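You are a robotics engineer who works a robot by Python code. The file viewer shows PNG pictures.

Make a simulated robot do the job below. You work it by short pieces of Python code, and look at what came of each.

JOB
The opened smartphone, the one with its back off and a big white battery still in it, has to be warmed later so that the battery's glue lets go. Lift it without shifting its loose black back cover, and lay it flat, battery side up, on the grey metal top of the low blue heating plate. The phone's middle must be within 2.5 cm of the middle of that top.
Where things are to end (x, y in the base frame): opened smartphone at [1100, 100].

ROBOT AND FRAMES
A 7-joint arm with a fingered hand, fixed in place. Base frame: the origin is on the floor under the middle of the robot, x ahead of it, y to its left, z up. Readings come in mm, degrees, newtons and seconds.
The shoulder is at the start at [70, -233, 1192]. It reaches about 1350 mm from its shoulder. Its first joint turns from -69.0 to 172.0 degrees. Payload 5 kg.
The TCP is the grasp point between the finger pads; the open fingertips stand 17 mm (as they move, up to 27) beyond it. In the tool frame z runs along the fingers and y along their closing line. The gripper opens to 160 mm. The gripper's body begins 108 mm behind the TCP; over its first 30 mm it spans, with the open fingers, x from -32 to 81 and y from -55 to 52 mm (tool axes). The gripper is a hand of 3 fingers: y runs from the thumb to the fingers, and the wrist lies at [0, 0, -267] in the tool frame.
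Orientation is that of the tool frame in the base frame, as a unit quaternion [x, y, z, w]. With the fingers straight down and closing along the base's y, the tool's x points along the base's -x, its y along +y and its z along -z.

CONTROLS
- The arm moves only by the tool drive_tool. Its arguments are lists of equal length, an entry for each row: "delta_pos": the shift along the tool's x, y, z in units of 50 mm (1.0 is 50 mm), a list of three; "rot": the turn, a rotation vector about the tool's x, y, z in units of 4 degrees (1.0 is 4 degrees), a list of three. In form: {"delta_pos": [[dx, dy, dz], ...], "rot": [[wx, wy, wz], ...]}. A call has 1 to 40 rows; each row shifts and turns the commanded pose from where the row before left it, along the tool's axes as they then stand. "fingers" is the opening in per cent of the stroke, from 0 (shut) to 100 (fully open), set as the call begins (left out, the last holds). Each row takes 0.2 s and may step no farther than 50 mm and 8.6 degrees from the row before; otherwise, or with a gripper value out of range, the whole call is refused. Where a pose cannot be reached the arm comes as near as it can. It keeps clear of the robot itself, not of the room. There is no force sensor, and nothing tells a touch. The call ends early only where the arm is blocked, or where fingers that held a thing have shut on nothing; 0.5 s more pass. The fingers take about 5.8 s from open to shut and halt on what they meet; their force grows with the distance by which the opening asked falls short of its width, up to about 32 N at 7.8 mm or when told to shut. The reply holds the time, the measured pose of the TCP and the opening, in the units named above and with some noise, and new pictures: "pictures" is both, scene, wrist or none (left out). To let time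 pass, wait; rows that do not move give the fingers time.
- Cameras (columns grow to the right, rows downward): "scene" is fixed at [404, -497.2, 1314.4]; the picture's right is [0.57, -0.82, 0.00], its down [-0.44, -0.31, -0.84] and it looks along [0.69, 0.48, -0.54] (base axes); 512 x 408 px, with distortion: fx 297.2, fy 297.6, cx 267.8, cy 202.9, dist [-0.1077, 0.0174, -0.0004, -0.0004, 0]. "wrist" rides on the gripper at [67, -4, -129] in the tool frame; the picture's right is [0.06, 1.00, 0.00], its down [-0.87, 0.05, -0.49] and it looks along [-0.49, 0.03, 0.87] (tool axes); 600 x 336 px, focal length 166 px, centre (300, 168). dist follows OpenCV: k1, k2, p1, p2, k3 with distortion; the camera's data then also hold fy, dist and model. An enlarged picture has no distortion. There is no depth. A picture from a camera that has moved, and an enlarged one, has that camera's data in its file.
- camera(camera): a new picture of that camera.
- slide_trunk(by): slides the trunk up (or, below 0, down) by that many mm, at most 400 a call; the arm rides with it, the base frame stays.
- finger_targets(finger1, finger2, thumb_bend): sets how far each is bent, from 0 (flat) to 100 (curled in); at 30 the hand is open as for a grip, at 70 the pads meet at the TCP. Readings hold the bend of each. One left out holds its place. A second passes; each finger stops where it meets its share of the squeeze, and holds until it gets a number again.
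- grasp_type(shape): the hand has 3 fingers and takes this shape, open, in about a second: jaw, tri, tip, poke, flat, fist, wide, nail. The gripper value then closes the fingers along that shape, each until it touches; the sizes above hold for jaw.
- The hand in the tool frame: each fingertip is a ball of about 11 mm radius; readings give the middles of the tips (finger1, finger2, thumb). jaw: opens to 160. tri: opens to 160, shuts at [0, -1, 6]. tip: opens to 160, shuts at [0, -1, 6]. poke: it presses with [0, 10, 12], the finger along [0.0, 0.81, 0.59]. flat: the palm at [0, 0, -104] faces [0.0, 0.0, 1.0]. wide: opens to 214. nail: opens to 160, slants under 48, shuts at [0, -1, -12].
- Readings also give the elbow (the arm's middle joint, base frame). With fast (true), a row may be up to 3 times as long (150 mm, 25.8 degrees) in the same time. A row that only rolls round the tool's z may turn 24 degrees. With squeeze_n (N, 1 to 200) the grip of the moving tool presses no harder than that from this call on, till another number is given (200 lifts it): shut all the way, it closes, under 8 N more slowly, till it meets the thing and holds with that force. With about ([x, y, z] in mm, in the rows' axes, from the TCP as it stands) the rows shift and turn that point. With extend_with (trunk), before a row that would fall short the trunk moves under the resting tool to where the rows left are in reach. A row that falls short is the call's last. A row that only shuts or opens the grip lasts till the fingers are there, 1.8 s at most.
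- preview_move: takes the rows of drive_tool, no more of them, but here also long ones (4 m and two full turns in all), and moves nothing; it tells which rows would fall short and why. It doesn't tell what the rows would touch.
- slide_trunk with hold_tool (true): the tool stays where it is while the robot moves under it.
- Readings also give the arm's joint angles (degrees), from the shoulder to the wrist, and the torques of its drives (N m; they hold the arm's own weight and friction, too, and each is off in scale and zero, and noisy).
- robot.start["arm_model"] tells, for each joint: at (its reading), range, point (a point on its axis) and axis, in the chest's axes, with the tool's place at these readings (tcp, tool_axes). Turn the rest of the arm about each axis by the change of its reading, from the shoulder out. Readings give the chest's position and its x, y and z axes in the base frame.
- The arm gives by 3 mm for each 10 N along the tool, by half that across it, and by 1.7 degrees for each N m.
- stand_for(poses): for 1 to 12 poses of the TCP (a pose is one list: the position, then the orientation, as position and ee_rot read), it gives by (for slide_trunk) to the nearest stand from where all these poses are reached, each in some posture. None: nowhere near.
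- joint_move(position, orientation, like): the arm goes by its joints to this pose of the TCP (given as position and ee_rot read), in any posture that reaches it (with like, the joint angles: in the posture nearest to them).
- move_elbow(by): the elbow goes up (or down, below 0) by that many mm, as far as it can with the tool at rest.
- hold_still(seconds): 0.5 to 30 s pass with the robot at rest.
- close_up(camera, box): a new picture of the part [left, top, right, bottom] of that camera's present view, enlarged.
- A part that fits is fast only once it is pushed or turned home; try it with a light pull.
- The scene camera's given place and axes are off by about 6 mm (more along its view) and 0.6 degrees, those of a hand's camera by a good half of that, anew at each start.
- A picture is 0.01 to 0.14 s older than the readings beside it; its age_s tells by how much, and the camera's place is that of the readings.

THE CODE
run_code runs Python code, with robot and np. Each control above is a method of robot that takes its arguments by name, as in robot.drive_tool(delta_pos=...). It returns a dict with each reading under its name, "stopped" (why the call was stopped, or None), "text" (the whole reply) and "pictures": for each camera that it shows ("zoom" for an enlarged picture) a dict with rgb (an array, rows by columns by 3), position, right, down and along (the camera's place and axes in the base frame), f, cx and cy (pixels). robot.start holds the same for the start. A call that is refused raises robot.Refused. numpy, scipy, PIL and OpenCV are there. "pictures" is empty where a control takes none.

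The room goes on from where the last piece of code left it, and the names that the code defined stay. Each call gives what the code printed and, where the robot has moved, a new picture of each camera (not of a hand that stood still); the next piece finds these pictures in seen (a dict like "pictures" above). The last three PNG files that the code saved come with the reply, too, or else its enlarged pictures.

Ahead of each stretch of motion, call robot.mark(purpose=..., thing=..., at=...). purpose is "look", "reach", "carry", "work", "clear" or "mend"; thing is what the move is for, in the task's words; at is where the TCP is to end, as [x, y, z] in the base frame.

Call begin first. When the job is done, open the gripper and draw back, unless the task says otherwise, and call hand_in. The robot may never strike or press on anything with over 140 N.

Request:
begin()

```text
The code runs in /workdir/runs/start0.
time: 0.0
position: [659.8, 216.0, 1055.7]
ee_rot: [-0.001, 1.0, 0.0, -0.001]
gripper_width: 160.1
shape: jaw
bend: [30.0, 30.0, 30.0]
fingertips: [[15.5, 90.0, 6.8], [-14.9, 90.3, 7.2], [0.0, -91.9, 4.9]]
joint angles: [116.1, 1.3, -95.3, 93.5, -83.7, 25.6, 92.4]
joint torques: [47.69, 6.34, 18.92, -6.61, 0.21, -0.48, 0.14]
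elbow: [574.0, -205.1, 1437.1]
trunk travel left (down, up): [-582.0, 358.0]
chest position: [6.0, -1.0, 1190.6]
chest axes: [[1.0, -0.0002, -0.0047], [0.0002, 1.0, 0.001], [0.0047, -0.001, 1.0]]
at 0 s; pictures: scene, wrist
```

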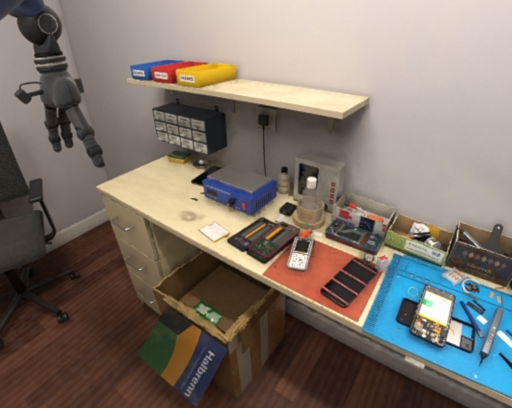

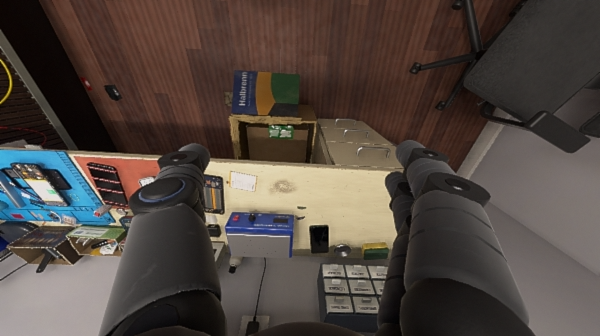

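```python
print(robot.start.keys())
print(robot.start['arm_model'])
from PIL import Image
def zoom(cam, box, name):
    r = robot.close_up(camera=cam, box=box)
    p = r['pictures']['zoom']
    Image.fromarray(p['rgb']).save(name)
    print(name, {k:(v if k!='rgb' else v.shape) for k,v in p.items()})
    return p
z1 = zoom('scene',[385,265,495,365],'z1.png')
z2 = zoom('scene',[190,150,290,230],'z2.png')
z3 = zoom('wrist',[0,140,110,230],'z3.png')
for k,p in robot.start['pictures'].items():
    print(k,{k:(v if k!='rgb' else v.shape) for k,v in p.items()})
```

```text
dict_keys(['stopped', 'text', 'time', 'position', 'ee_rot', 'gripper_width', 'shape', 'bend', 'fingertips', 'joint angles', 'joint torques', 'elbow', 'trunk travel left (down, up)', 'chest position', 'chest axes', 'pictures', 'arm_model'])
{'at': [116.12, 1.26, -95.26, 93.48, -83.7, 25.58, 92.45], 'range': [[-66.0, 170.0], [-23.0, 147.0], [-147.0, 147.0], [2.0, 144.0], [-84.0, 84.0], [-115.0, 115.0], [-172.0, 172.0]], 'point': [[64.4, -144.1, 1.0], [64.4, -232.0, 1.1], [215.3, -235.6, 75.9], [569.7, -206.6, 247.9], [606.0, 216.9, 221.9], [647.3, 218.5, 137.3], [647.8, 218.5, 82.3]], 'axis': [[0.0, -1.0, 0.001], [0.4445, -0.0009, -0.8958], [0.8956, -0.0215, 0.4444], [-0.4408, 0.0926, 0.8928], [0.8976, 0.0389, 0.4391], [-0.0424, 0.9991, -0.0017], [0.0082, -0.0014, -1.0]], 'slides': [False, False, False, False, False, False, False], 'tcp': [649.5, 218.2, -129.5], 'tool_axes': [[-1.0, 0.0003, -0.0082], [0.0003, 1.0, -0.0014], [0.0082, -0.0014, -1.0]]}
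z1.png {'position': array([ 404. , -497.2, 1314.4]), 'right': array([ 0.5724, -0.82  ,  0.    ]), 'down': array([-0.44  , -0.3071, -0.8439]), 'along': array([ 0.6919,  0.483 , -0.5366]), 'f': 1048.7, 'cx': -400.0, 'cy': -223.9, 'age_s': 0.078, 'rgb': (410, 512, 3)}
z2.png {'position': array([ 404. , -497.2, 1314.4]), 'right': array([ 0.5724, -0.82  ,  0.    ]), 'down': array([-0.44  , -0.3071, -0.8439]), 'along': array([ 0.6919,  0.483 , -0.5366]), 'f': 1508.5, 'cx': 398.9, 'cy': 270.8, 'age_s': 0.078, 'rgb': (410, 512, 3)}
z3.png {'position': array([ 593.4,  212.5, 1186.6]), 'right': array([-6.30e-02,  9.98e-01,  9.00e-04]), 'down': array([0.87  , 0.0545, 0.4899]), 'along': array([ 0.489 ,  0.0318, -0.8718]), 'f': 621.1, 'cx': 1120.0, 'cy': 104.5, 'age_s': 0.039, 'rgb': (336, 600, 3)}
scene {'position': array([ 404. , -497.2, 1314.4]), 'right': array([ 0.5724, -0.82  ,  0.    ]), 'down': array([-0.44  , -0.3071, -0.8439]), 'along': array([ 0.6919,  0.483 , -0.5366]), 'f': 297.2, 'cx': 267.8, 'cy': 202.9, 'fy': 297.6, 'dist': array([-0.1077,  0.0174, -0.0004, -0.0004,  0.    ]), 'model': 'radial', 'age_s': 0.078, 'rgb': (408, 512, 3)}
wrist {'position': array([ 593.4,  212.5, 1186.6]), 'right': array([-6.30e-02,  9.98e-01,  9.00e-04]), 'down': array([0.87  , 0.0545, 0.4899]), 'along': array([ 0.489 ,  0.0318, -0.8718]), 'f': 166.4, 'cx': 300.0, 'cy': 168.0, 'age_s': 0.039, 'rgb': (336, 600, 3)}
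at 0 s; pictures: z1.png, z2.png, z3.png
```

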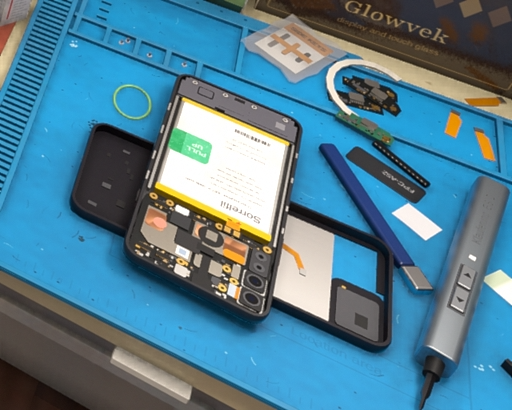

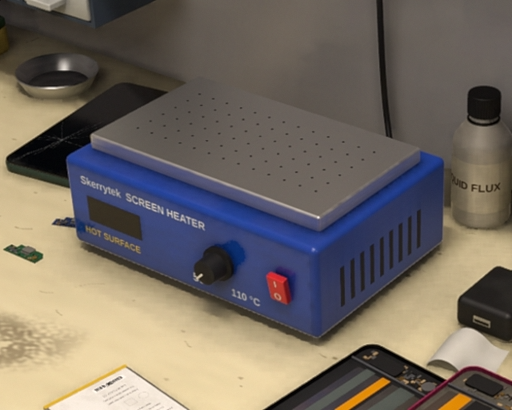

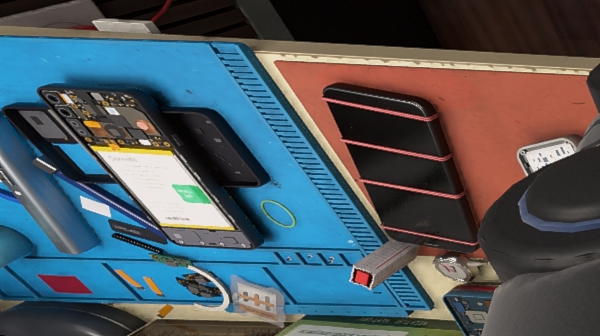

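```python
import cv2
def zoom(cam, box, name, s=2):
    r = robot.close_up(camera=cam, box=box)
    p = dict(r['pictures']['zoom'])
    im = cv2.resize(p['rgb'],None,fx=s,fy=s,interpolation=cv2.INTER_CUBIC)
    p['rgb']=im; p['f']*=s; p['cx']=(p['cx']+.5)*s-.5; p['cy']=(p['cy']+.5)*s-.5
    Image.fromarray(im).save(name)
    print(name, {k:(v if k!='rgb' else v.shape) for k,v in p.items()})
    return p
a1 = zoom('scene',[393,280,480,355],'z1.png')
a2 = zoom('wrist',[0,152,80,212],'z2.png')
a3 = zoom('wrist',[210,200,310,265],'z3.png')
```

```text
z1.png {'position': array([ 404. , -497.2, 1314.4]), 'right': array([ 0.5724, -0.82  ,  0.    ]), 'down': array([-0.44  , -0.3071, -0.8439]), 'along': array([ 0.6919,  0.483 , -0.5366]), 'f': 2797.4, 'cx': -1186.7, 'cy': -745.1, 'age_s': 0.078, 'rgb': (820, 1024, 3)}
z2.png {'position': array([ 593.4,  212.5, 1186.6]), 'right': array([-6.30e-02,  9.98e-01,  9.00e-04]), 'down': array([0.87  , 0.0545, 0.4899]), 'along': array([ 0.489 ,  0.0318, -0.8718]), 'f': 1863.4, 'cx': 3360.5, 'cy': 179.7, 'age_s': 0.039, 'rgb': (672, 1200, 3)}
z3.png {'position': array([ 593.4,  212.5, 1186.6]), 'right': array([-6.30e-02,  9.98e-01,  9.00e-04]), 'down': array([0.87  , 0.0545, 0.4899]), 'along': array([ 0.489 ,  0.0318, -0.8718]), 'f': 1720.0, 'cx': 1014.1, 'cy': -330.3, 'age_s': 0.039, 'rgb': (672, 1200, 3)}
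at 0 s; pictures: z1.png, z2.png, z3.png
```

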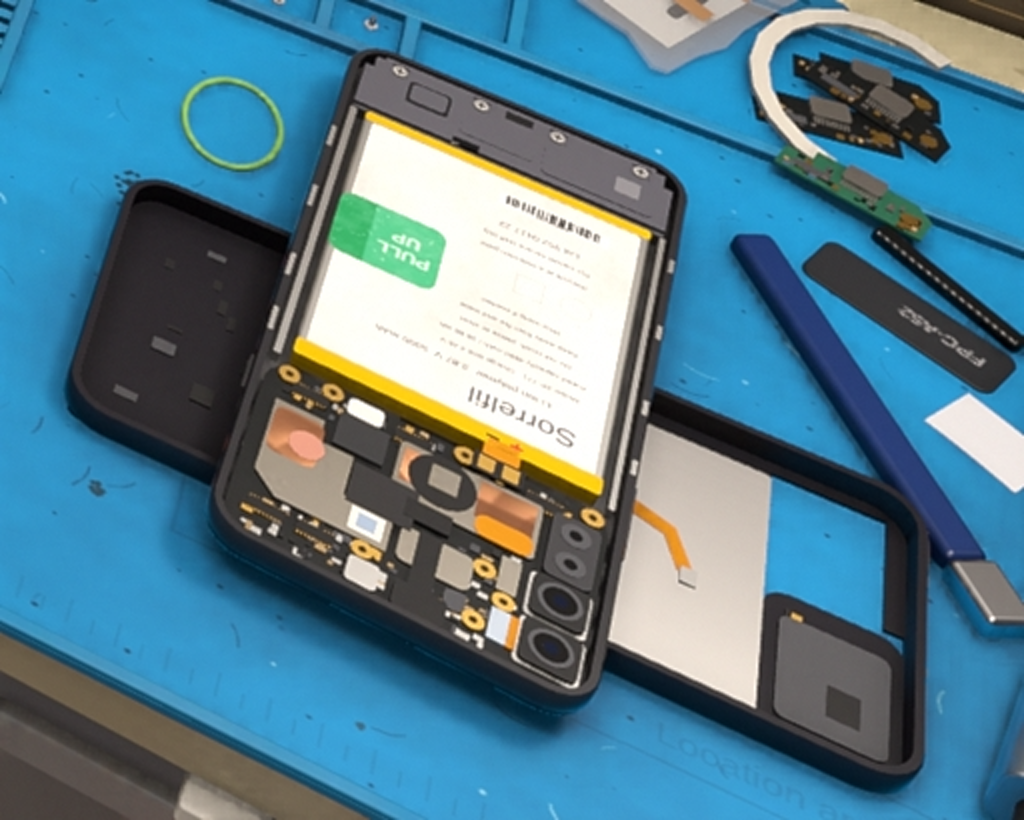

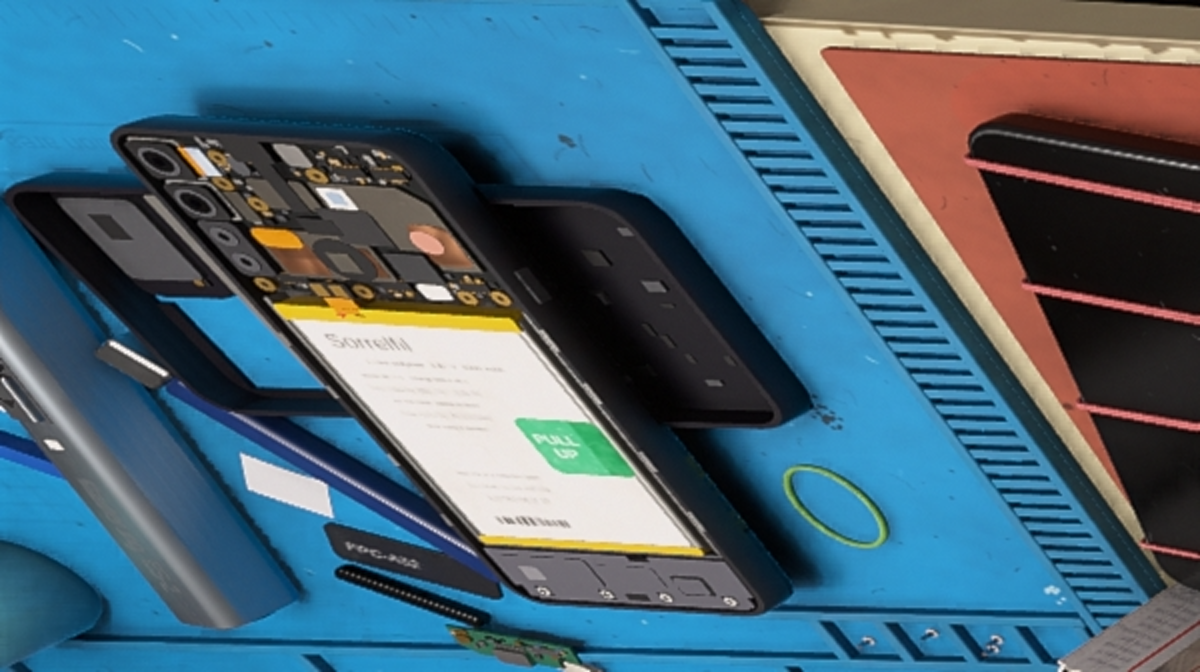

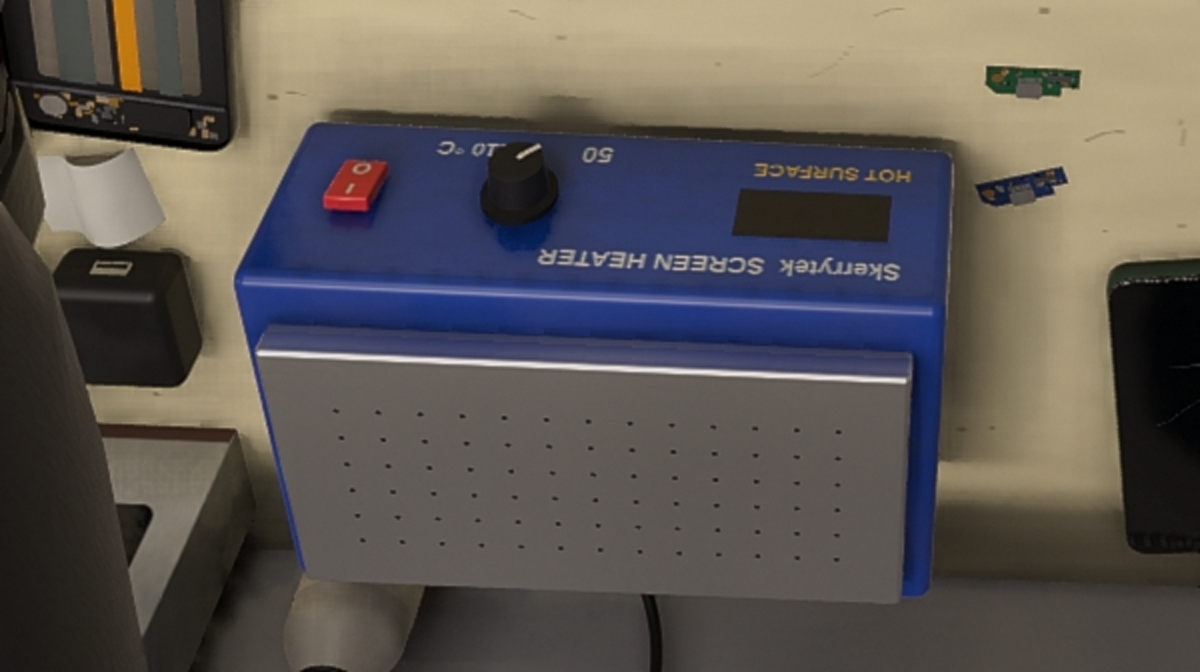

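```python
def ray(p,u,v):
    d = p['along']+p['right']*(u-p['cx'])/p['f']+p['down']*(v-p['cy'])/p['f']
    return np.array(p['position'],float), d/np.linalg.norm(d)
def tri(*obs):
    A=np.zeros((3,3));b=np.zeros(3);rs=[]
    for p,uv in obs:
        o,d=ray(p,*uv);M=np.eye(3)-np.outer(d,d);A+=M;b+=M@o;rs.append((o,M))
    X=np.linalg.solve(A,b)
    return X.round(1),[round(float(np.linalg.norm(M@(X-o))),1) for o,M in rs]
def onz(p,uv,z):
    o,d=ray(p,*uv);return (o+d*(z-o[2])/d[2]).round(1)
def proj(p,X):
    d=np.array(X,float)-p['position'];z=d@p['along']
    return np.array([p['cx']+p['f']*(d@p['right'])/z,p['cy']+p['f']*(d@p['down'])/z])
F={'s1':((400,71),(731,601)),'s2':((481,104),(666,598)),'s3':((558,137),(607,594)),'s4':((641,171),(543,591)),
'pink':((306,444),(427,240)),'l1':((551,650),(155,160)),'l2':((560,603),(197,201)),'g1':((289,373),(501,298)),'g2':((333,391),(467,298)),'g3':((593,517),(265,284)),
'ring':((232,123),(836,506)),'spot':((97,488),(568,142)),'cov_sq':((843,708),(112,226)),'cov_tab':((164,346),(654,286)),'white1':((969,394),(241,453))}
for k,(u,v) in F.items(): print(k,tri((a1,u),(a2,v)))
a4 = zoom('scene',[195,155,285,225],'z1.png')
a5 = zoom('scene',[110,40,380,260],'z2.png')
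a6 = zoom('scene',[330,190,512,400],'z3.png')
```

```text
s1 (array([1026.1, -547.4,  763.5]), [2.0, 2.0])
s2 (array([1026. , -565.7,  763.6]), [2.0, 2.0])
s3 (array([1025.8, -582.9,  763.3]), [2.0, 2.0])
s4 (array([1025.5, -600.7,  763.6]), [2.0, 2.0])
pink (array([ 900.2, -549.3,  763.2]), [2.0, 2.0])
l1 (array([ 878. , -600.1,  764.1]), [1.5, 1.5])
l2 (array([ 890.9, -600.3,  763.4]), [1.6, 1.6])
g1 (array([ 918. , -542.6,  762.8]), [1.7, 1.7])
g2 (array([ 918.5, -551.6,  762.9]), [1.7, 1.7])
g3 (array([ 917.5, -603.5,  762.6]), [1.7, 1.7])
ring (array([ 999.1, -517. ,  749.9]), [1.9, 1.9])
spot (array([ 875.4, -514.9,  749.1]), [1.4, 1.4])
cov_sq (array([ 909.5, -653.7,  750.8]), [1.8, 1.8])
cov_tab (array([ 920.1, -518.3,  751.2]), [1.6, 1.6])
white1 (array([ 988.4, -666.2,  762.2]), [9.5, 9.5])
z1.png {'position': array([ 404. , -497.2, 1314.4]), 'right': array([ 0.5724, -0.82  ,  0.    ]), 'down': array([-0.44  , -0.3071, -0.8439]), 'along': array([ 0.6919,  0.483 , -0.5366]), 'f': 3355.0, 'cx': 829.7, 'cy': 556.3, 'age_s': 0.078, 'rgb': (820, 1024, 3)}
z2.png {'position': array([ 404. , -497.2, 1314.4]), 'right': array([ 0.5724, -0.82  ,  0.    ]), 'down': array([-0.44  , -0.3071, -0.8439]), 'along': array([ 0.6919,  0.483 , -0.5366]), 'f': 1046.6, 'cx': 600.9, 'cy': 611.1, 'age_s': 0.078, 'rgb': (820, 1024, 3)}
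z3.png {'position': array([ 404. , -497.2, 1314.4]), 'right': array([ 0.5724, -0.82  ,  0.    ]), 'down': array([-0.44  , -0.3071, -0.8439]), 'along': array([ 0.6919,  0.483 , -0.5366]), 'f': 1023.6, 'cx': -42.5, 'cy': 47.9, 'age_s': 0.078, 'rgb': (820, 1024, 3)}
at 0 s; pictures: z1.png, z2.png, z3.png
```

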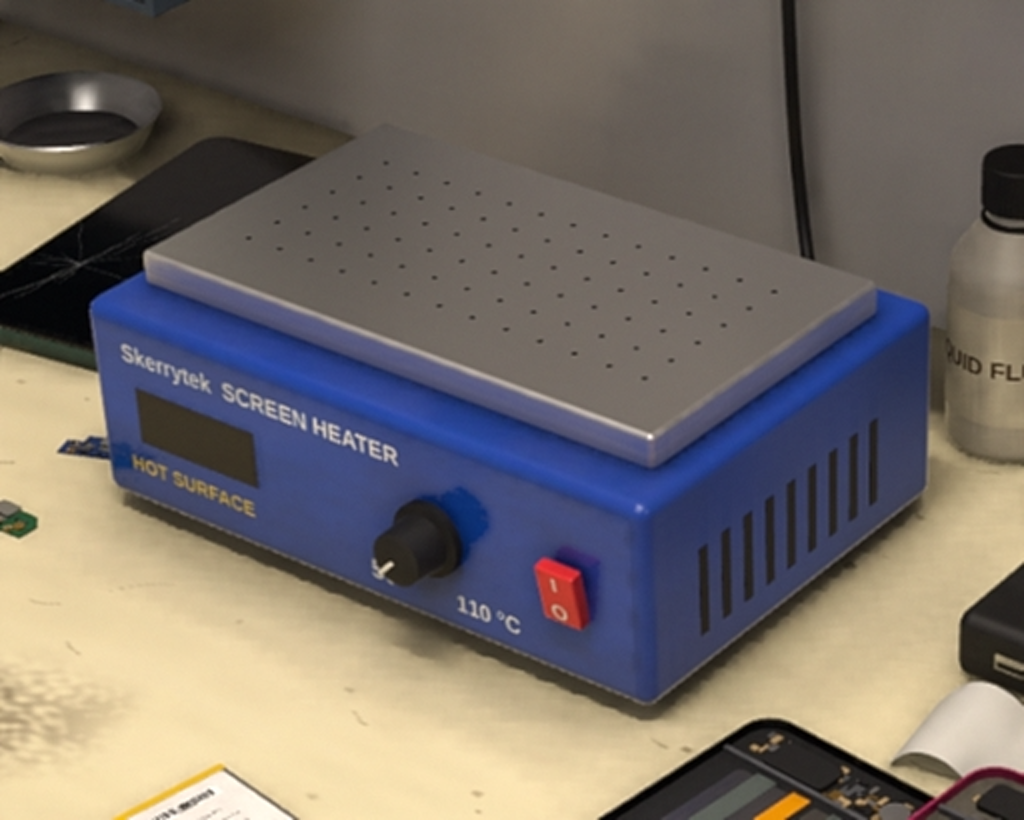

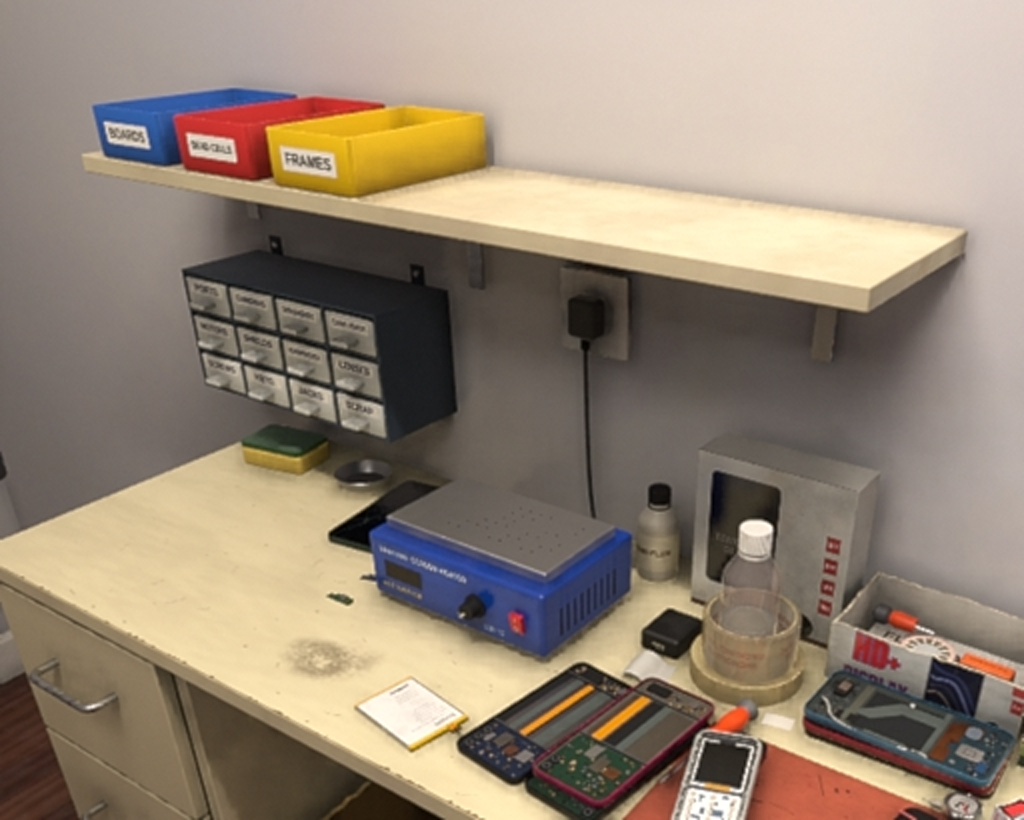

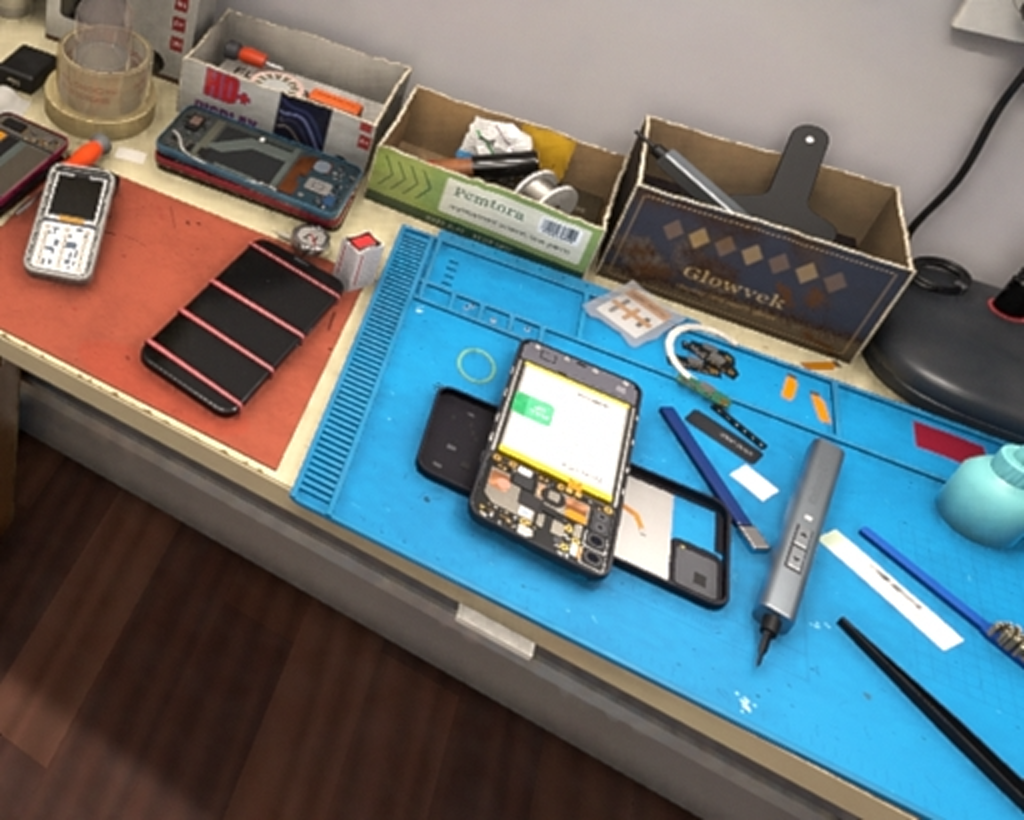

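```python
G={'h_nl':((248,238),(838,432)),'h_nr':((645,378),(335,411)),'h_fl':((386,163),(836,559)),'h_fr':((775,292),(362,540)),
'c_nl':((146,254),(909,381)),'c_nr':((652,437),(257,352)),'c_fl':((386,124),(899,602)),'c_fr':((876,284),(304,579)),
'pcb':((8,512),(1029,88))}
for k,(u,v) in G.items(): print(k,tri((a4,u),(a3,v)))
print('phone outline z 765')
for uv in [(352,62),(375,48),(668,166),(688,200),(598,685),(560,697),(230,540),(210,500),(290,240),(655,390)]: print(uv,onz(a1,uv,765))
print('cover outline z 757')
for uv in [(125,195),(160,180),(285,232),(68,380),(90,412),(210,465),(655,388),(900,490),(928,530),(922,755),(890,775),(610,650)]: print(uv,onz(a1,uv,757))
print('spudger')
for uv in [(732,240),(770,236),(945,560),(985,555)]: print(uv,onz(a1,uv,753))
a7 = zoom('wrist',[200,200,420,336],'z1.png')
a8 = zoom('scene',[230,70,390,170],'z2.png')
a9 = zoom('scene',[0,0,200,200],'z3.png')
```

```text
h_nl (array([1067.4,  187.6,  835.7]), [1.1, 1.1])
h_nr (array([1067.8,   32. ,  835.4]), [1.3, 1.3])
h_fl (array([1132.3,  187.8,  835.5]), [1.3, 1.3])
h_fr (array([1132.7,   32.3,  835.1]), [1.4, 1.4])
c_nl (array([1044.1,  209. ,  833.9]), [0.8, 0.8])
c_nr (array([1043.8,   11.2,  834.1]), [1.4, 1.4])
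c_fl (array([1156.7,  209.3,  834.2]), [1.4, 1.4])
c_fr (array([1155. ,   10.3,  834.9]), [1.3, 1.3])
pcb (array([1003.5,  243.8,  747.6]), [1.3, 1.3])
phone outline z 765
(352, 62) [1023.6 -537.1  765. ]
(375, 48) [1031.9 -541.   765. ]
(668, 166) [1032.4 -606.   765. ]
(688, 200) [1023.7 -611.1  765. ]
(598, 685) [ 876.3 -609.1  765. ]
(560, 697) [ 869.1 -603.1  765. ]
(230, 540) [ 867.4 -540.8  765. ]
(210, 500) [ 874.9 -535.2  765. ]
(290, 240) [ 956.9 -535.4  765. ]
(655, 390) [ 960.4 -610.6  765. ]
cover outline z 757
(125, 195) [ 956.1 -500.4  757. ]
(160, 180) [ 965.7 -506.3  757. ]
(285, 232) [ 966.8 -534.5  757. ]
(68, 380) [ 895.  -502.5  757. ]
(90, 412) [ 889.3 -508.7  757. ]
(210, 465) [ 890.7 -533.8  757. ]
(655, 388) [ 969.1 -612.2  757. ]
(900, 490) [ 970.8 -659.2  757. ]
(928, 530) [ 963.1 -664.7  757. ]
(922, 755) [ 904.1 -666.1  757. ]
(890, 775) [ 895.6 -661.1  757. ]
(610, 650) [ 893.1 -611.8  757. ]
spudger
(732, 240) [1029.9 -623.5  753. ]
(770, 236) [1036.5 -630.9  753. ]
(945, 560) [ 960.9 -669.3  753. ]
(985, 555) [ 967.2 -676.3  753. ]
z1.png {'position': array([ 593.4,  212.5, 1186.6]), 'right': array([-6.30e-02,  9.98e-01,  9.00e-04]), 'down': array([0.87  , 0.0545, 0.4899]), 'along': array([ 0.489 ,  0.0318, -0.8718]), 'f': 822.0, 'cx': 551.1, 'cy': -157.7, 'age_s': 0.039, 'rgb': (672, 1200, 3)}
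z2.png {'position': array([ 404. , -497.2, 1314.4]), 'right': array([ 0.5724, -0.82  ,  0.    ]), 'down': array([-0.44  , -0.3071, -0.8439]), 'along': array([ 0.6919,  0.483 , -0.5366]), 'f': 1833.0, 'cx': 238.5, 'cy': 937.7, 'age_s': 0.078, 'rgb': (820, 1024, 3)}
z3.png {'position': array([ 404. , -497.2, 1314.4]), 'right': array([ 0.5724, -0.82  ,  0.    ]), 'down': array([-0.44  , -0.3071, -0.8439]), 'along': array([ 0.6919,  0.483 , -0.5366]), 'f': 1058.8, 'cx': 1104.1, 'cy': 829.9, 'age_s': 0.078, 'rgb': (820, 1024, 3)}
at 0 s; pictures: z1.png, z2.png, z3.png
```

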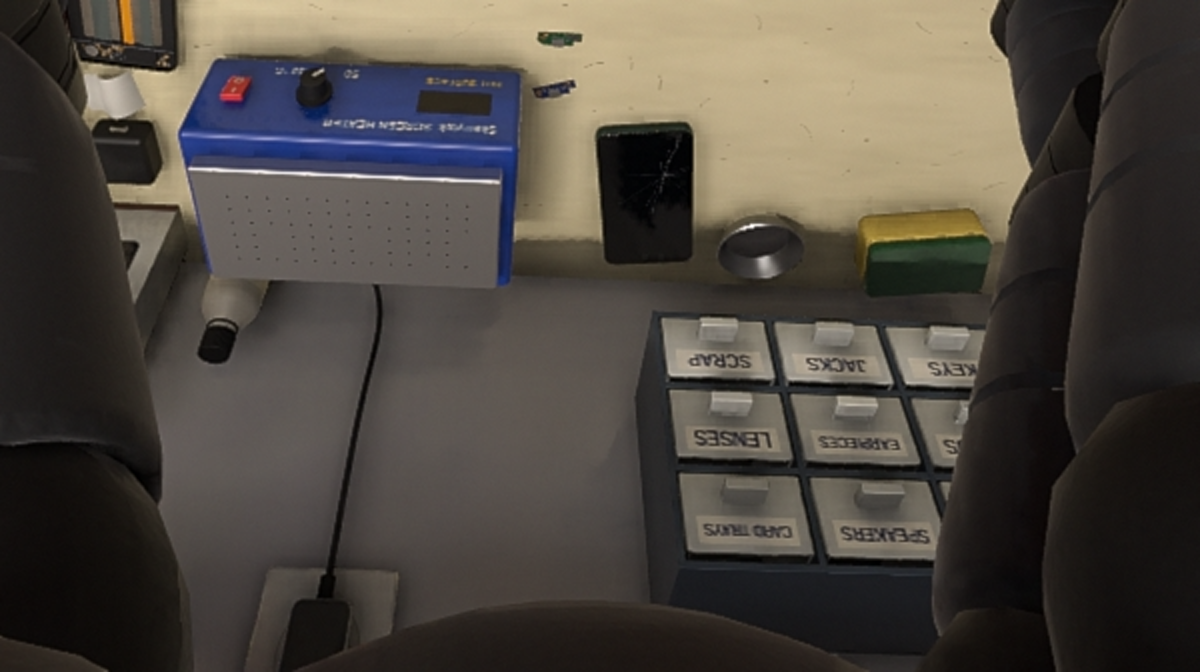

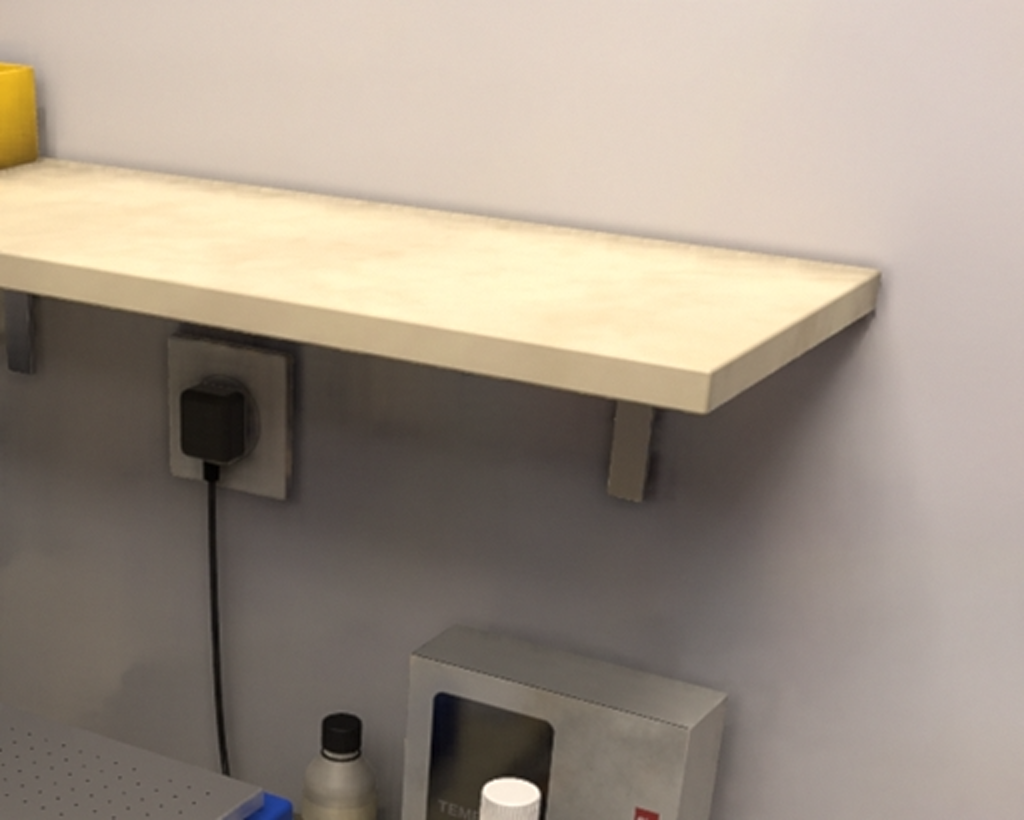

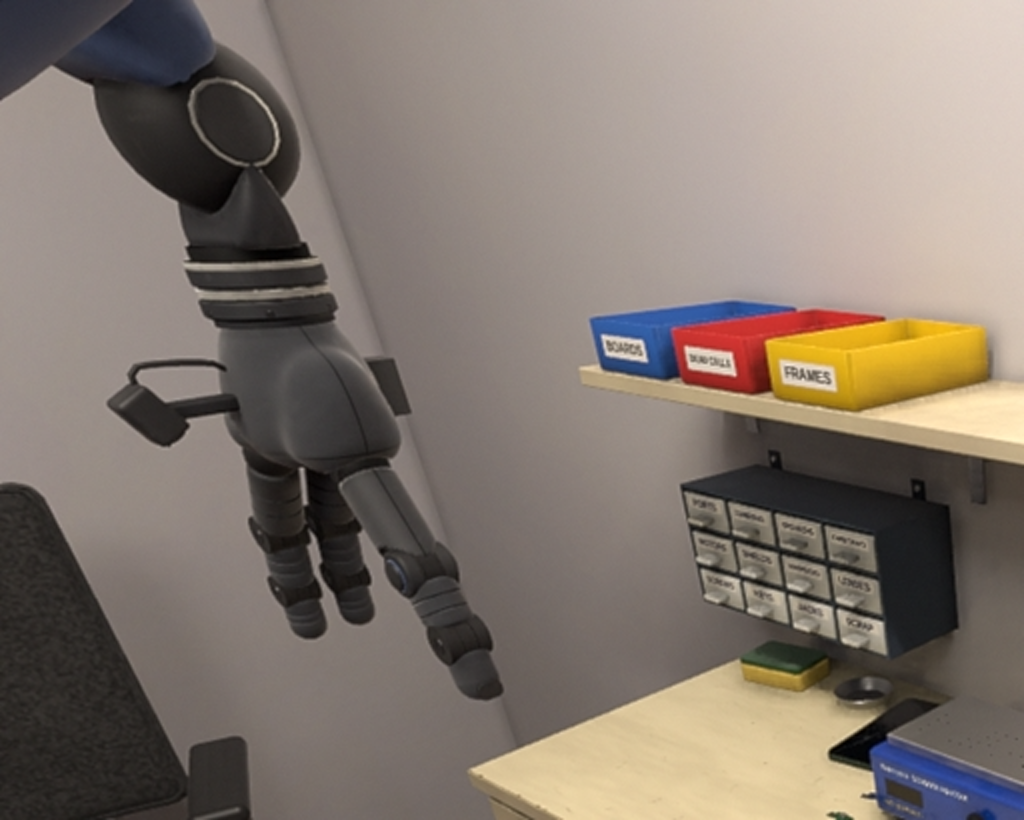

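```python
print('socket',tri((a8,(170,473)),(a7,(392,574))),tri((a8,(286,499)),(a7,(267,570))))
print('flux cap',tri((a8,(342,720)),(a7,(214,352))))
print('drawer box near-bottom corner',tri((a5,(389,440)),(a7,(654,312))), 'top', tri((a5,(383,317)),(a7,(679,565))))
def onx(p,uv,x):
    o,d=ray(p,*uv);return (o+d*(x-o[0])/d[0]).round(1)
for wx in (1220,1235,1250):
    B=onx(a8,(881,270),wx); 
    Fr=onz(a8,(711,374),B[2]); 
    print(wx,B,Fr,onx(a8,(707,413),Fr[0]),onz(a8,(0,254),B[2]),onz(a5,(83,155),B[2]), onx(a8,(628,500),wx), onx(a8,(20,372),wx))
print('bottle base',onz(a5,(745,670),752)); 
b=onz(a5,(745,670),752); print(onx(a5,(757,527),b[0]))
print('box',onz(a5,(830,645),748), onx(a5,(861,490),onz(a5,(830,645),748)[0]))
print('glowvek',onz(a6,(598,272),748),onz(a6,(850,362),748), onx(a6,(640,186),onz(a6,(598,272),748)[0]))
print('tube',onz(a6,(355,285),749),onx(a6,(364,241),onz(a6,(355,285),749)[0]))
```

```text
socket (array([1263.8,  153.3,  958.6]), [1.0, 1.0]) (array([1268.8,   73. ,  956.7]), [1.2, 1.2])
flux cap (array([1228.5,    6. ,  847.6]), [3.0, 3.0])
drawer box near-bottom corner (array([1161.4,  321.4,  845.7]), [2.3, 2.3]) top (array([1175. ,  322.4,  981.7]), [1.1, 1.1])
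1220 [1220.  -258.9 1136.8] [1028.8 -262.6 1136.8] [1028.8 -263.1 1123.2] [1029.7   66.6 1136.8] [1035.6  578.5 1136.8] [1220.  -157.8 1016.7] [1220.   228.6 1017.7]
1235 [1235.  -254.5 1133.5] [1040.4 -258.2 1133.5] [1040.4 -258.7 1119.7] [1041.3   77.1 1133.5] [1047.3  598.5 1133.5] [1235.  -151.5 1011.3] [1235.   242.  1012.2]
1250 [1250.  -250.2 1130.2] [1052.  -253.8 1130.2] [1052.  -254.4 1116.1] [1053.    87.6 1130.2] [1059.   618.5 1130.2] [1250.  -145.3 1005.8] [1250.   255.3 1006.8]
bottle base [1122.2 -157.5  752. ]
[1122.2 -156.6  900.1]
box [1210.5 -202.4  748. ] [1210.5 -210.4  914.4]
glowvek [1152.9 -573.6  748. ] [1155.8 -729.4  748. ] [1152.9 -574.9  834.1]
tube [1031.3 -425.   749. ] [1031.3 -422.6  792.4]
at 0 s; pictures: none, as the robot has not moved
```

```python
from scipy.spatial.transform import Rotation as Rot, Slerp
from scipy.optimize import least_squares
AM=robot.start['arm_model']
def fk(q,st=robot.start):
    C=np.array(st['chest axes']).T; c=np.array(st['chest position'])
    R=np.eye(3);t=np.zeros(3);pts=[]
    for i in range(7):
        p=np.array(AM['point'][i]);a=np.array(AM['axis'][i]);a=a/np.linalg.norm(a)
        pts.append(C@(R@p+t)+c)
        Ri=Rot.from_rotvec(a*np.radians(q[i]-AM['at'][i])).as_matrix()
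        t=R@(p-Ri@p)+t;R=R@Ri
    return C@(R@np.array(AM['tcp'])+t)+c, C@R@np.array(AM['tool_axes']).T, np.array(pts)
print(fk(robot.start['joint angles']))
R0=Rot.from_quat([0,1,0,0])
def ori(yaw,tilt): # tilt>0: wrist leans toward tool -x side
    return Rot.from_euler('z',yaw,degrees=True)*Rot.from_euler('y',tilt,degrees=True)*R0
lo,hi=np.array(AM['range']).T
def ik(P,R,q0,w=0.02):
    def f(q):
        p,M,_=fk(q);return np.r_[p-P,300*(Rot.from_matrix(M)*R.inv()).as_rotvec(),w*(q-q0)]
    s=least_squares(f,np.clip(q0,lo+.1,hi-.1),bounds=(lo,hi));return s.x,np.linalg.norm(s.fun[:6])
def rows(P0,Q0,poses):
    dp=[];dr=[];P=np.array(P0,float);Q=Q0
    for p,q in poses:
        dp.append((Q.inv().apply(np.array(p)-P)/50).tolist());dr.append((np.degrees((Q.inv()*q).as_rotvec())/4).tolist());P=np.array(p,float);Q=q
    return dict(delta_pos=dp,rot=dr)
Ps=np.array(robot.start['position']);Qs=Rot.from_quat(robot.start['ee_rot'])
print(ori(0,8).apply([0,0,-267]))
for sgn in (1,-1):
    way=[(Ps,0,0),([1010,-573,880],0,8),([1005,-573,780],0,8),([1005,-573,860],0,8),([900,-250,900],sgn*90,8),([950,60,890],sgn*180,8),([1033,110,858],sgn*180,8)]
    q=np.array(robot.start['joint angles']);poses=[]
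    for a,b in zip(way[:-1],way[1:]):
        for s in np.linspace(0,1,7)[1:]:
            P=np.array(a[0])*(1-s)+np.array(b[0])*s;R=ori(a[1]*(1-s)+b[1]*s,a[2]*(1-s)+b[2]*s)
            q,e=ik(P,R,q);poses.append((P,R))
        print(b,q.round(0),round(e,1),fk(q)[2][3:6].round(0).tolist())
    print(robot.preview_move(**rows(Ps,Qs,poses))['text'])
```

```text
(array([ 655.06869512,  216.57402597, 1057.84109903]), array([[-1.00004091e+00,  2.42156400e-04,  2.75367779e-03],
       [ 2.55885774e-04,  1.00000112e+00, -8.89943619e-04],
       [-2.75368085e-03, -8.90767067e-04, -1.00004196e+00]]), array([[  70.37588   , -145.11388   , 1191.15322   ],
       [  70.35877422, -233.01398   , 1191.16531998],
       [ 221.63310237, -236.83654326, 1265.19854234],
       [ 576.93613936, -208.3568596 , 1435.42316229],
       [ 613.45164195,  215.12706295, 1409.46183358],
       [ 654.32171045,  216.73798509, 1324.65232226],
       [ 654.52222585,  216.7659978 , 1269.64978728]]))
[ 37.15921796   0.         264.40157435]
([1010, -573, 880], 0, 8) [  99.   20. -147.   22.  -81.   52.   -1.] 26.1 [[603.0, -409.0, 1241.0], [1019.0, -488.0, 1201.0], [1014.0, -563.0, 1144.0]]
([1005, -573, 780], 0, 8) [  92.   20. -147.   20.  -74.   52.    5.] 20.0 [[606.0, -407.0, 1181.0], [1016.0, -491.0, 1103.0], [1017.0, -566.0, 1046.0]]
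([1005, -573, 860], 0, 8) [  98.   20. -147.   22.  -80.   52.    0.] 22.1 [[603.0, -410.0, 1230.0], [1019.0, -490.0, 1181.0], [1014.0, -565.0, 1125.0]]
([900, -250, 900], 90, 8) [ 118.   21. -137.   82.  -66.   26.  -35.] 0.0 [[554.0, -409.0, 1419.0], [866.0, -178.0, 1244.0], [900.0, -213.0, 1164.0]]
([950, 60, 890], 180, 8) [ 118.   -2. -141.   74.  -43.   33.  -99.] 0.0 [[578.0, -186.0, 1430.0], [852.0, 68.0, 1226.0], [913.0, 60.0, 1154.0]]
([1033, 110, 858], 180, 8) [ 109.  -12. -147.   50.  -43.   43. -104.] 0.0 [[597.0, -97.0, 1337.0], [925.0, 126.0, 1182.0], [996.0, 110.0, 1122.0]]
would fall short: row 6, 7, 8, 9, 10, 11, 12, 13, 14, 15, 16, 17, 18, 19 (row 6: joint 3, 5 at its end (1 is at the shoulder); short by 62.0 mm and 0.0 degrees; another posture of the arm reaches the last pose; with extend_with the robot looks for a place from which the rows are in reach)
fingertips at the last pose, as now bent (base frame): [[1048.0, 20.0, 856.0], [1018.0, 20.0, 851.0], [1033.0, 202.0, 855.0]]
([1010, -573, 880], 0, 8) [  99.   20. -147.   22.  -81.   52.   -1.] 26.1 [[603.0, -409.0, 1241.0], [1019.0, -488.0, 1201.0], [1014.0, -563.0, 1144.0]]
([1005, -573, 780], 0, 8) [  92.   20. -147.   20.  -74.   52.    5.] 20.0 [[606.0, -407.0, 1181.0], [1016.0, -491.0, 1103.0], [1017.0, -566.0, 1046.0]]
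([1005, -573, 860], 0, 8) [  98.   20. -147.   22.  -80.   52.    0.] 22.1 [[603.0, -410.0, 1230.0], [1019.0, -490.0, 1181.0], [1014.0, -565.0, 1125.0]]
([900, -250, 900], -90, 8) [ 104.   35. -107.   79.  -78.   19.  134.] 0.0 [[537.0, -529.0, 1296.0], [879.0, -278.0, 1256.0], [900.0, -287.0, 1164.0]]
([950, 60, 890], -180, 8) [ 86. -13.   5.   2. -73. -98. 172.] 97.7 [[619.0, -106.0, 1193.0], [1030.0, -5.0, 1144.0], [1037.0, 88.0, 1153.0]]
([1033, 110, 858], -180, 8) [ 86. -15. -16.   2. -67. -76. 172.] 29.8 [[611.0, -76.0, 1194.0], [1021.0, 29.0, 1146.0], [1034.0, 120.0, 1123.0]]
would fall short: row 6, 7, 8, 9, 10, 11, 12, 13, 14, 15, 16, 17, 18, 19, 27, 28, 29, 30, 31, 32, 33, 34, 35, 36 (row 6: joint 3, 5 at its end (1 is at the shoulder); short by 62.0 mm and 0.0 degrees; another posture of the arm reaches the last pose; with extend_with the robot looks for a place from which the rows are in reach)
fingertips at the last pose, as now bent (base frame): [[1047.0, 20.0, 856.0], [1018.0, 20.0, 851.0], [1032.0, 202.0, 855.0]]
at 0 s; pictures: scene, wrist
```

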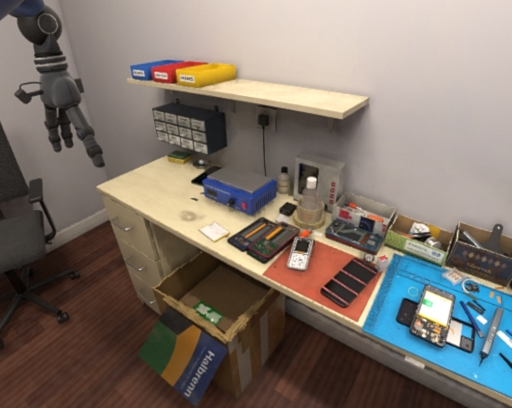

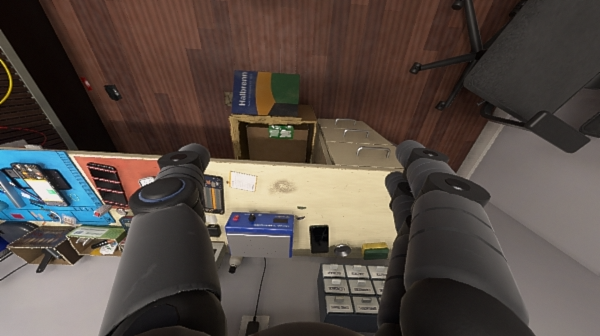

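```python
def fkf(q):
    R=np.eye(3);t=np.zeros(3);pts=[];ax=[]
    for i in range(7):
        p=PT[i];a=AX[i];pts.append(R@p+t);ax.append(R@a)
        th=np.radians(q[i]-AM['at'][i]);K=KK[i];Ri=np.eye(3)+np.sin(th)*K+(1-np.cos(th))*K@K
        t=R@(p-Ri@p)+t;R=R@Ri
    return R@TC+t,R@TA,np.array(pts),np.array(ax)
PT=np.array(AM['point']);AX=np.array(AM['axis']);AX/=np.linalg.norm(AX,axis=1)[:,None]
KK=[np.array([[0,-a[2],a[1]],[a[2],0,-a[0]],[-a[1],a[0],0]]) for a in AX];TC=np.array(AM['tcp']);TA=Rot.from_matrix(np.array(AM['tool_axes']).T).as_matrix()
CH=Rot.from_matrix(np.array(robot.start['chest axes']).T).as_matrix();ch=np.array(robot.start['chest position'])
def ik2(P,R,q0,dz=0,it=60,lim=None):
    l,h=lim if lim is not None else (lo,hi)
    Pc=CH.T@(np.array(P,float)-ch-[0,0,dz]);Rc=CH.T@R.as_matrix();q=np.clip(np.array(q0,float),l,h)
    for k in range(it):
        p,M,pts,ax=fkf(q);e=np.r_[Pc-p,300*Rot.from_matrix(Rc@M.T).as_rotvec()]
        if np.linalg.norm(e)<.1:break
        J=np.vstack([np.cross(ax,p-pts).T,300*ax.T])
        for _ in range(3):
            d=J.T@np.linalg.solve(J@J.T+25*np.eye(6),e)
            bad=((q<=l)&(d<0))|((q>=h)&(d>0))
            if not bad.any():break
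            J[:,bad]=0
        d=np.degrees(d);d*=min(1,15/max(1e-9,np.abs(d).max()));q=np.clip(q+d,l,h)
    return q,np.linalg.norm(e),(pts@CH.T+ch+[0,0,dz])
rng=np.random.default_rng(0)
def allsol(P,R,dz,n=40):
    out=[]
    for k in range(n):
        q,e,pts=ik2(P,R,rng.uniform(lo,hi),dz)
        if e<.5: out.append((np.minimum(q-lo,hi-q).min(),q,pts))
    return sorted(out,key=lambda x:-x[0])
for dz in (0,150,300,-150):
    print('dz',dz)
    for m,q,pts in allsol([1005,-573,780],ori(0,8),dz)[:14]: print(round(m),q.round(0),pts[3:5].round(0).tolist())
print(robot.stand_for(poses=[[1005,-573,780]+ori(0,8).as_quat().tolist(),[1005,-573,860]+ori(0,8).as_quat().tolist(),[1033,110,858]+ori(180,8).as_quat().tolist()])['text'])
```

```text
dz 0
9 [  71.   17.  -10.   20.   55. -106. -159.] [[594.0, -388.0, 1053.0], [1006.0, -488.0, 1024.0]]
3 [  79.   15.   -2.    5.   59.  -93. -163.] [[611.0, -375.0, 1125.0], [1015.0, -483.0, 1043.0]]
2 [  79.   15.   -2.    4.   59.  -93. -163.] [[611.0, -375.0, 1126.0], [1015.0, -483.0, 1043.0]]
1 [  80.   15.   -1.    3.   58.  -92. -163.] [[612.0, -375.0, 1133.0], [1014.0, -483.0, 1045.0]]
dz 150
21 [  61.   18.    7.   24.   -7.  -94. -103.] [[554.0, -411.0, 1115.0], [950.0, -553.0, 1051.0]]
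21 [ 61.  18.   8.  23. -12. -93. -98.] [[554.0, -416.0, 1119.0], [949.0, -560.0, 1051.0]]
9 [ 68.  21.   4.  11. -29. -87. -82.] [[569.0, -434.0, 1176.0], [951.0, -586.0, 1062.0]]
6 [ 69.  21.   2.   8. -29. -85. -82.] [[574.0, -434.0, 1189.0], [951.0, -587.0, 1065.0]]
dz 300
dz -150
1 [  88.   24.   15.    3.  -66. -109.  -47.] [[582.0, -467.0, 1055.0], [973.0, -633.0, 1022.0]]
0 [  85.   16.  -24.    7.   67. -115. -172.] [[615.0, -376.0, 1027.0], [1025.0, -489.0, 1007.0]]
by: None
at 0 s; pictures: scene, wrist
```

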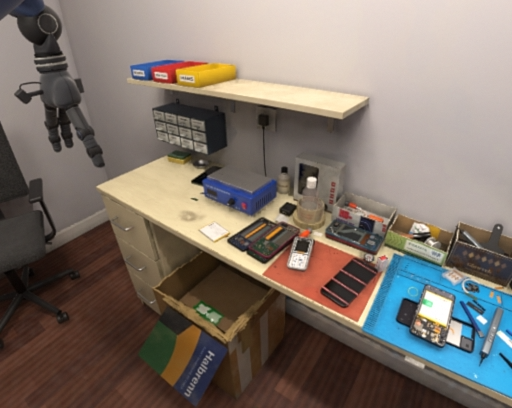

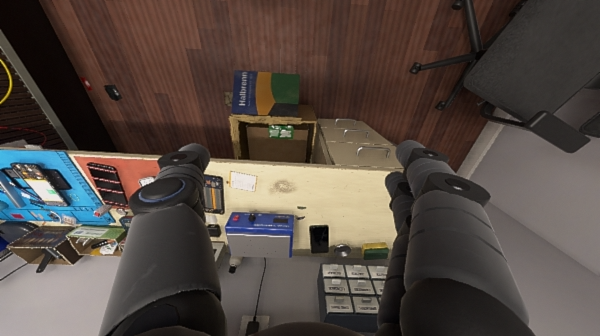

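```python
w1=zoom('scene',[0,0,110,100],'z1.png')
p,M,pts=fk(robot.start['joint angles']); off=Ps-p
im=w1['rgb'].copy()
def circ(im,p,C,r,col):
    C=np.array(C,float);d=C-p['position'];L=np.linalg.norm(d);d/=L;u=np.cross(d,[0.1,0.2,1]);u/=np.linalg.norm(u);v=np.cross(d,u)
    rr=r*L/np.sqrt(L*L-r*r)
    P=np.array([proj(p,C+rr*(np.cos(a)*u+np.sin(a)*v)) for a in np.linspace(0,2*np.pi,60)])
    cv2.polylines(im,[np.round(P*16).astype(np.int32)],True,col,1,cv2.LINE_AA,4)
W=Ps+Qs.apply([0,0,-267])
for r in (2,40,50): circ(im,w1,W,r,(255,255,0))
circ(im,w1,pts[4]+off,55,(0,255,0))
Image.fromarray(im).save('z1.png')
w2=zoom('scene',[30,110,120,175],'z2.png');im=w2['rgb'].copy()
for t in robot.start['fingertips']: circ(im,w2,Ps+Qs.apply(t),11,(255,255,0))
Image.fromarray(im).save('z2.png')
w3=zoom('wrist',[130,110,480,300],'z3.png');im=w3['rgb'].copy()
for t in robot.start['fingertips']: circ(im,w3,Ps+Qs.apply(t),11,(255,255,0))
Image.fromarray(im).save('z3.png')
for tilt in (0,3,5,8):
    print('tilt',tilt,[robot.stand_for(poses=[pp])['text'] for pp in ([1005,-573,780]+ori(0,tilt).as_quat().tolist(),[1005,-573,830]+ori(0,tilt).as_quat().tolist(),[1033,110,858]+ori(180,tilt).as_quat().tolist())])
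    for dz in (-100,0,50,100,150,200):
        q,e,_=ik2([1005,-573,780],ori(0,tilt),[92,20,-140,30,-60,60,5],dz,it=150);print('  ',dz,q.round(0),round(e,1))
```

```text
z1.png {'position': array([ 404. , -497.2, 1314.4]), 'right': array([ 0.5724, -0.82  ,  0.    ]), 'down': array([-0.44  , -0.3071, -0.8439]), 'along': array([ 0.6919,  0.483 , -0.5366]), 'f': 1940.4, 'cx': 2023.1, 'cy': 1520.5, 'age_s': 0.078, 'rgb': (820, 1024, 3)}
z2.png {'position': array([ 404. , -497.2, 1314.4]), 'right': array([ 0.5724, -0.82  ,  0.    ]), 'down': array([-0.44  , -0.3071, -0.8439]), 'along': array([ 0.6919,  0.483 , -0.5366]), 'f': 2860.4, 'cx': 2486.3, 'cy': 1032.3, 'age_s': 0.078, 'rgb': (820, 1024, 3)}
z3.png {'position': array([ 593.4,  212.5, 1186.6]), 'right': array([-6.30e-02,  9.98e-01,  9.00e-04]), 'down': array([0.87  , 0.0545, 0.4899]), 'along': array([ 0.489 ,  0.0318, -0.8718]), 'f': 570.4, 'cx': 583.3, 'cy': 209.7, 'age_s': 0.039, 'rgb': (672, 1200, 3)}
tilt 0 ['by: -100.0', 'by: 0.0', 'by: 0.0']
   -100 [ 103.   26. -140.   34.  -73.   43.    8.] 0.0
   0 [  96.   27. -137.   33.  -68.   39.   12.] 0.0
   50 [  92.   26. -136.   30.  -65.   39.   12.] 0.0
   100 [  88.   25. -137.   26.  -62.   41.   13.] 0.0
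   150 [  83.   22. -140.   19.  -58.   45.   14.] 0.0
   200 [  79.   20. -147.   18.  -48.   50.   23.] 1.8
tilt 3 ['by: -100.0', 'by: 0.0', 'by: 0.0']
   -100 [  97.   19. -147.   16.  -82.   54.   -4.] 5.8
   0 [  94.   22. -147.   24.  -68.   52.    9.] 0.0
   50 [  89.   20. -147.   19.  -66.   53.   10.] 0.3
   100 [  87.   21. -147.   22.  -59.   51.   16.] 5.5
   150 [  80.   18. -147.   11.  -59.   55.   14.] 16.1
   200 [  76.   17. -147.    9.  -54.   56.   18.] 25.3
tilt 5 ['by: -100.0', 'by: 0.0', 'by: 0.0']
   -100 [ 103.   24. -147.   33.  -72.   51.   10.] 22.0
   0 [  90.   18. -147.   14.  -76.   56.    1.] 17.6
   50 [  86.   17. -147.   11.  -72.   57.    3.] 16.4
   100 [  81.   16. -147.    7.  -69.   58.    5.] 18.4
   150 [  77.   15. -147.    4.  -64.   59.    8.] 23.1
   200 [  84.   23. -147.   30.  -46.   48.   28.] 33.8
tilt 8 ['by: None', 'by: None', 'by: 0.0']
   -100 [  96.   18. -147.   16.  -84.   57.   -7.] 46.3
   0 [  88.   16. -147.    9.  -81.   58.   -4.] 33.8
   50 [  94.   23. -147.   32.  -62.   52.   18.] 38.4
   100 [  91.   23. -147.   33.  -56.   50.   22.] 40.5
   150 [  87.   22. -147.   30.  -53.   51.   25.] 47.4
   200 [  85.   22. -147.   30.  -47.   50.   29.] 54.6
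at 0 s; pictures: scene, wrist, z1.png, z2.png, z3.png
```

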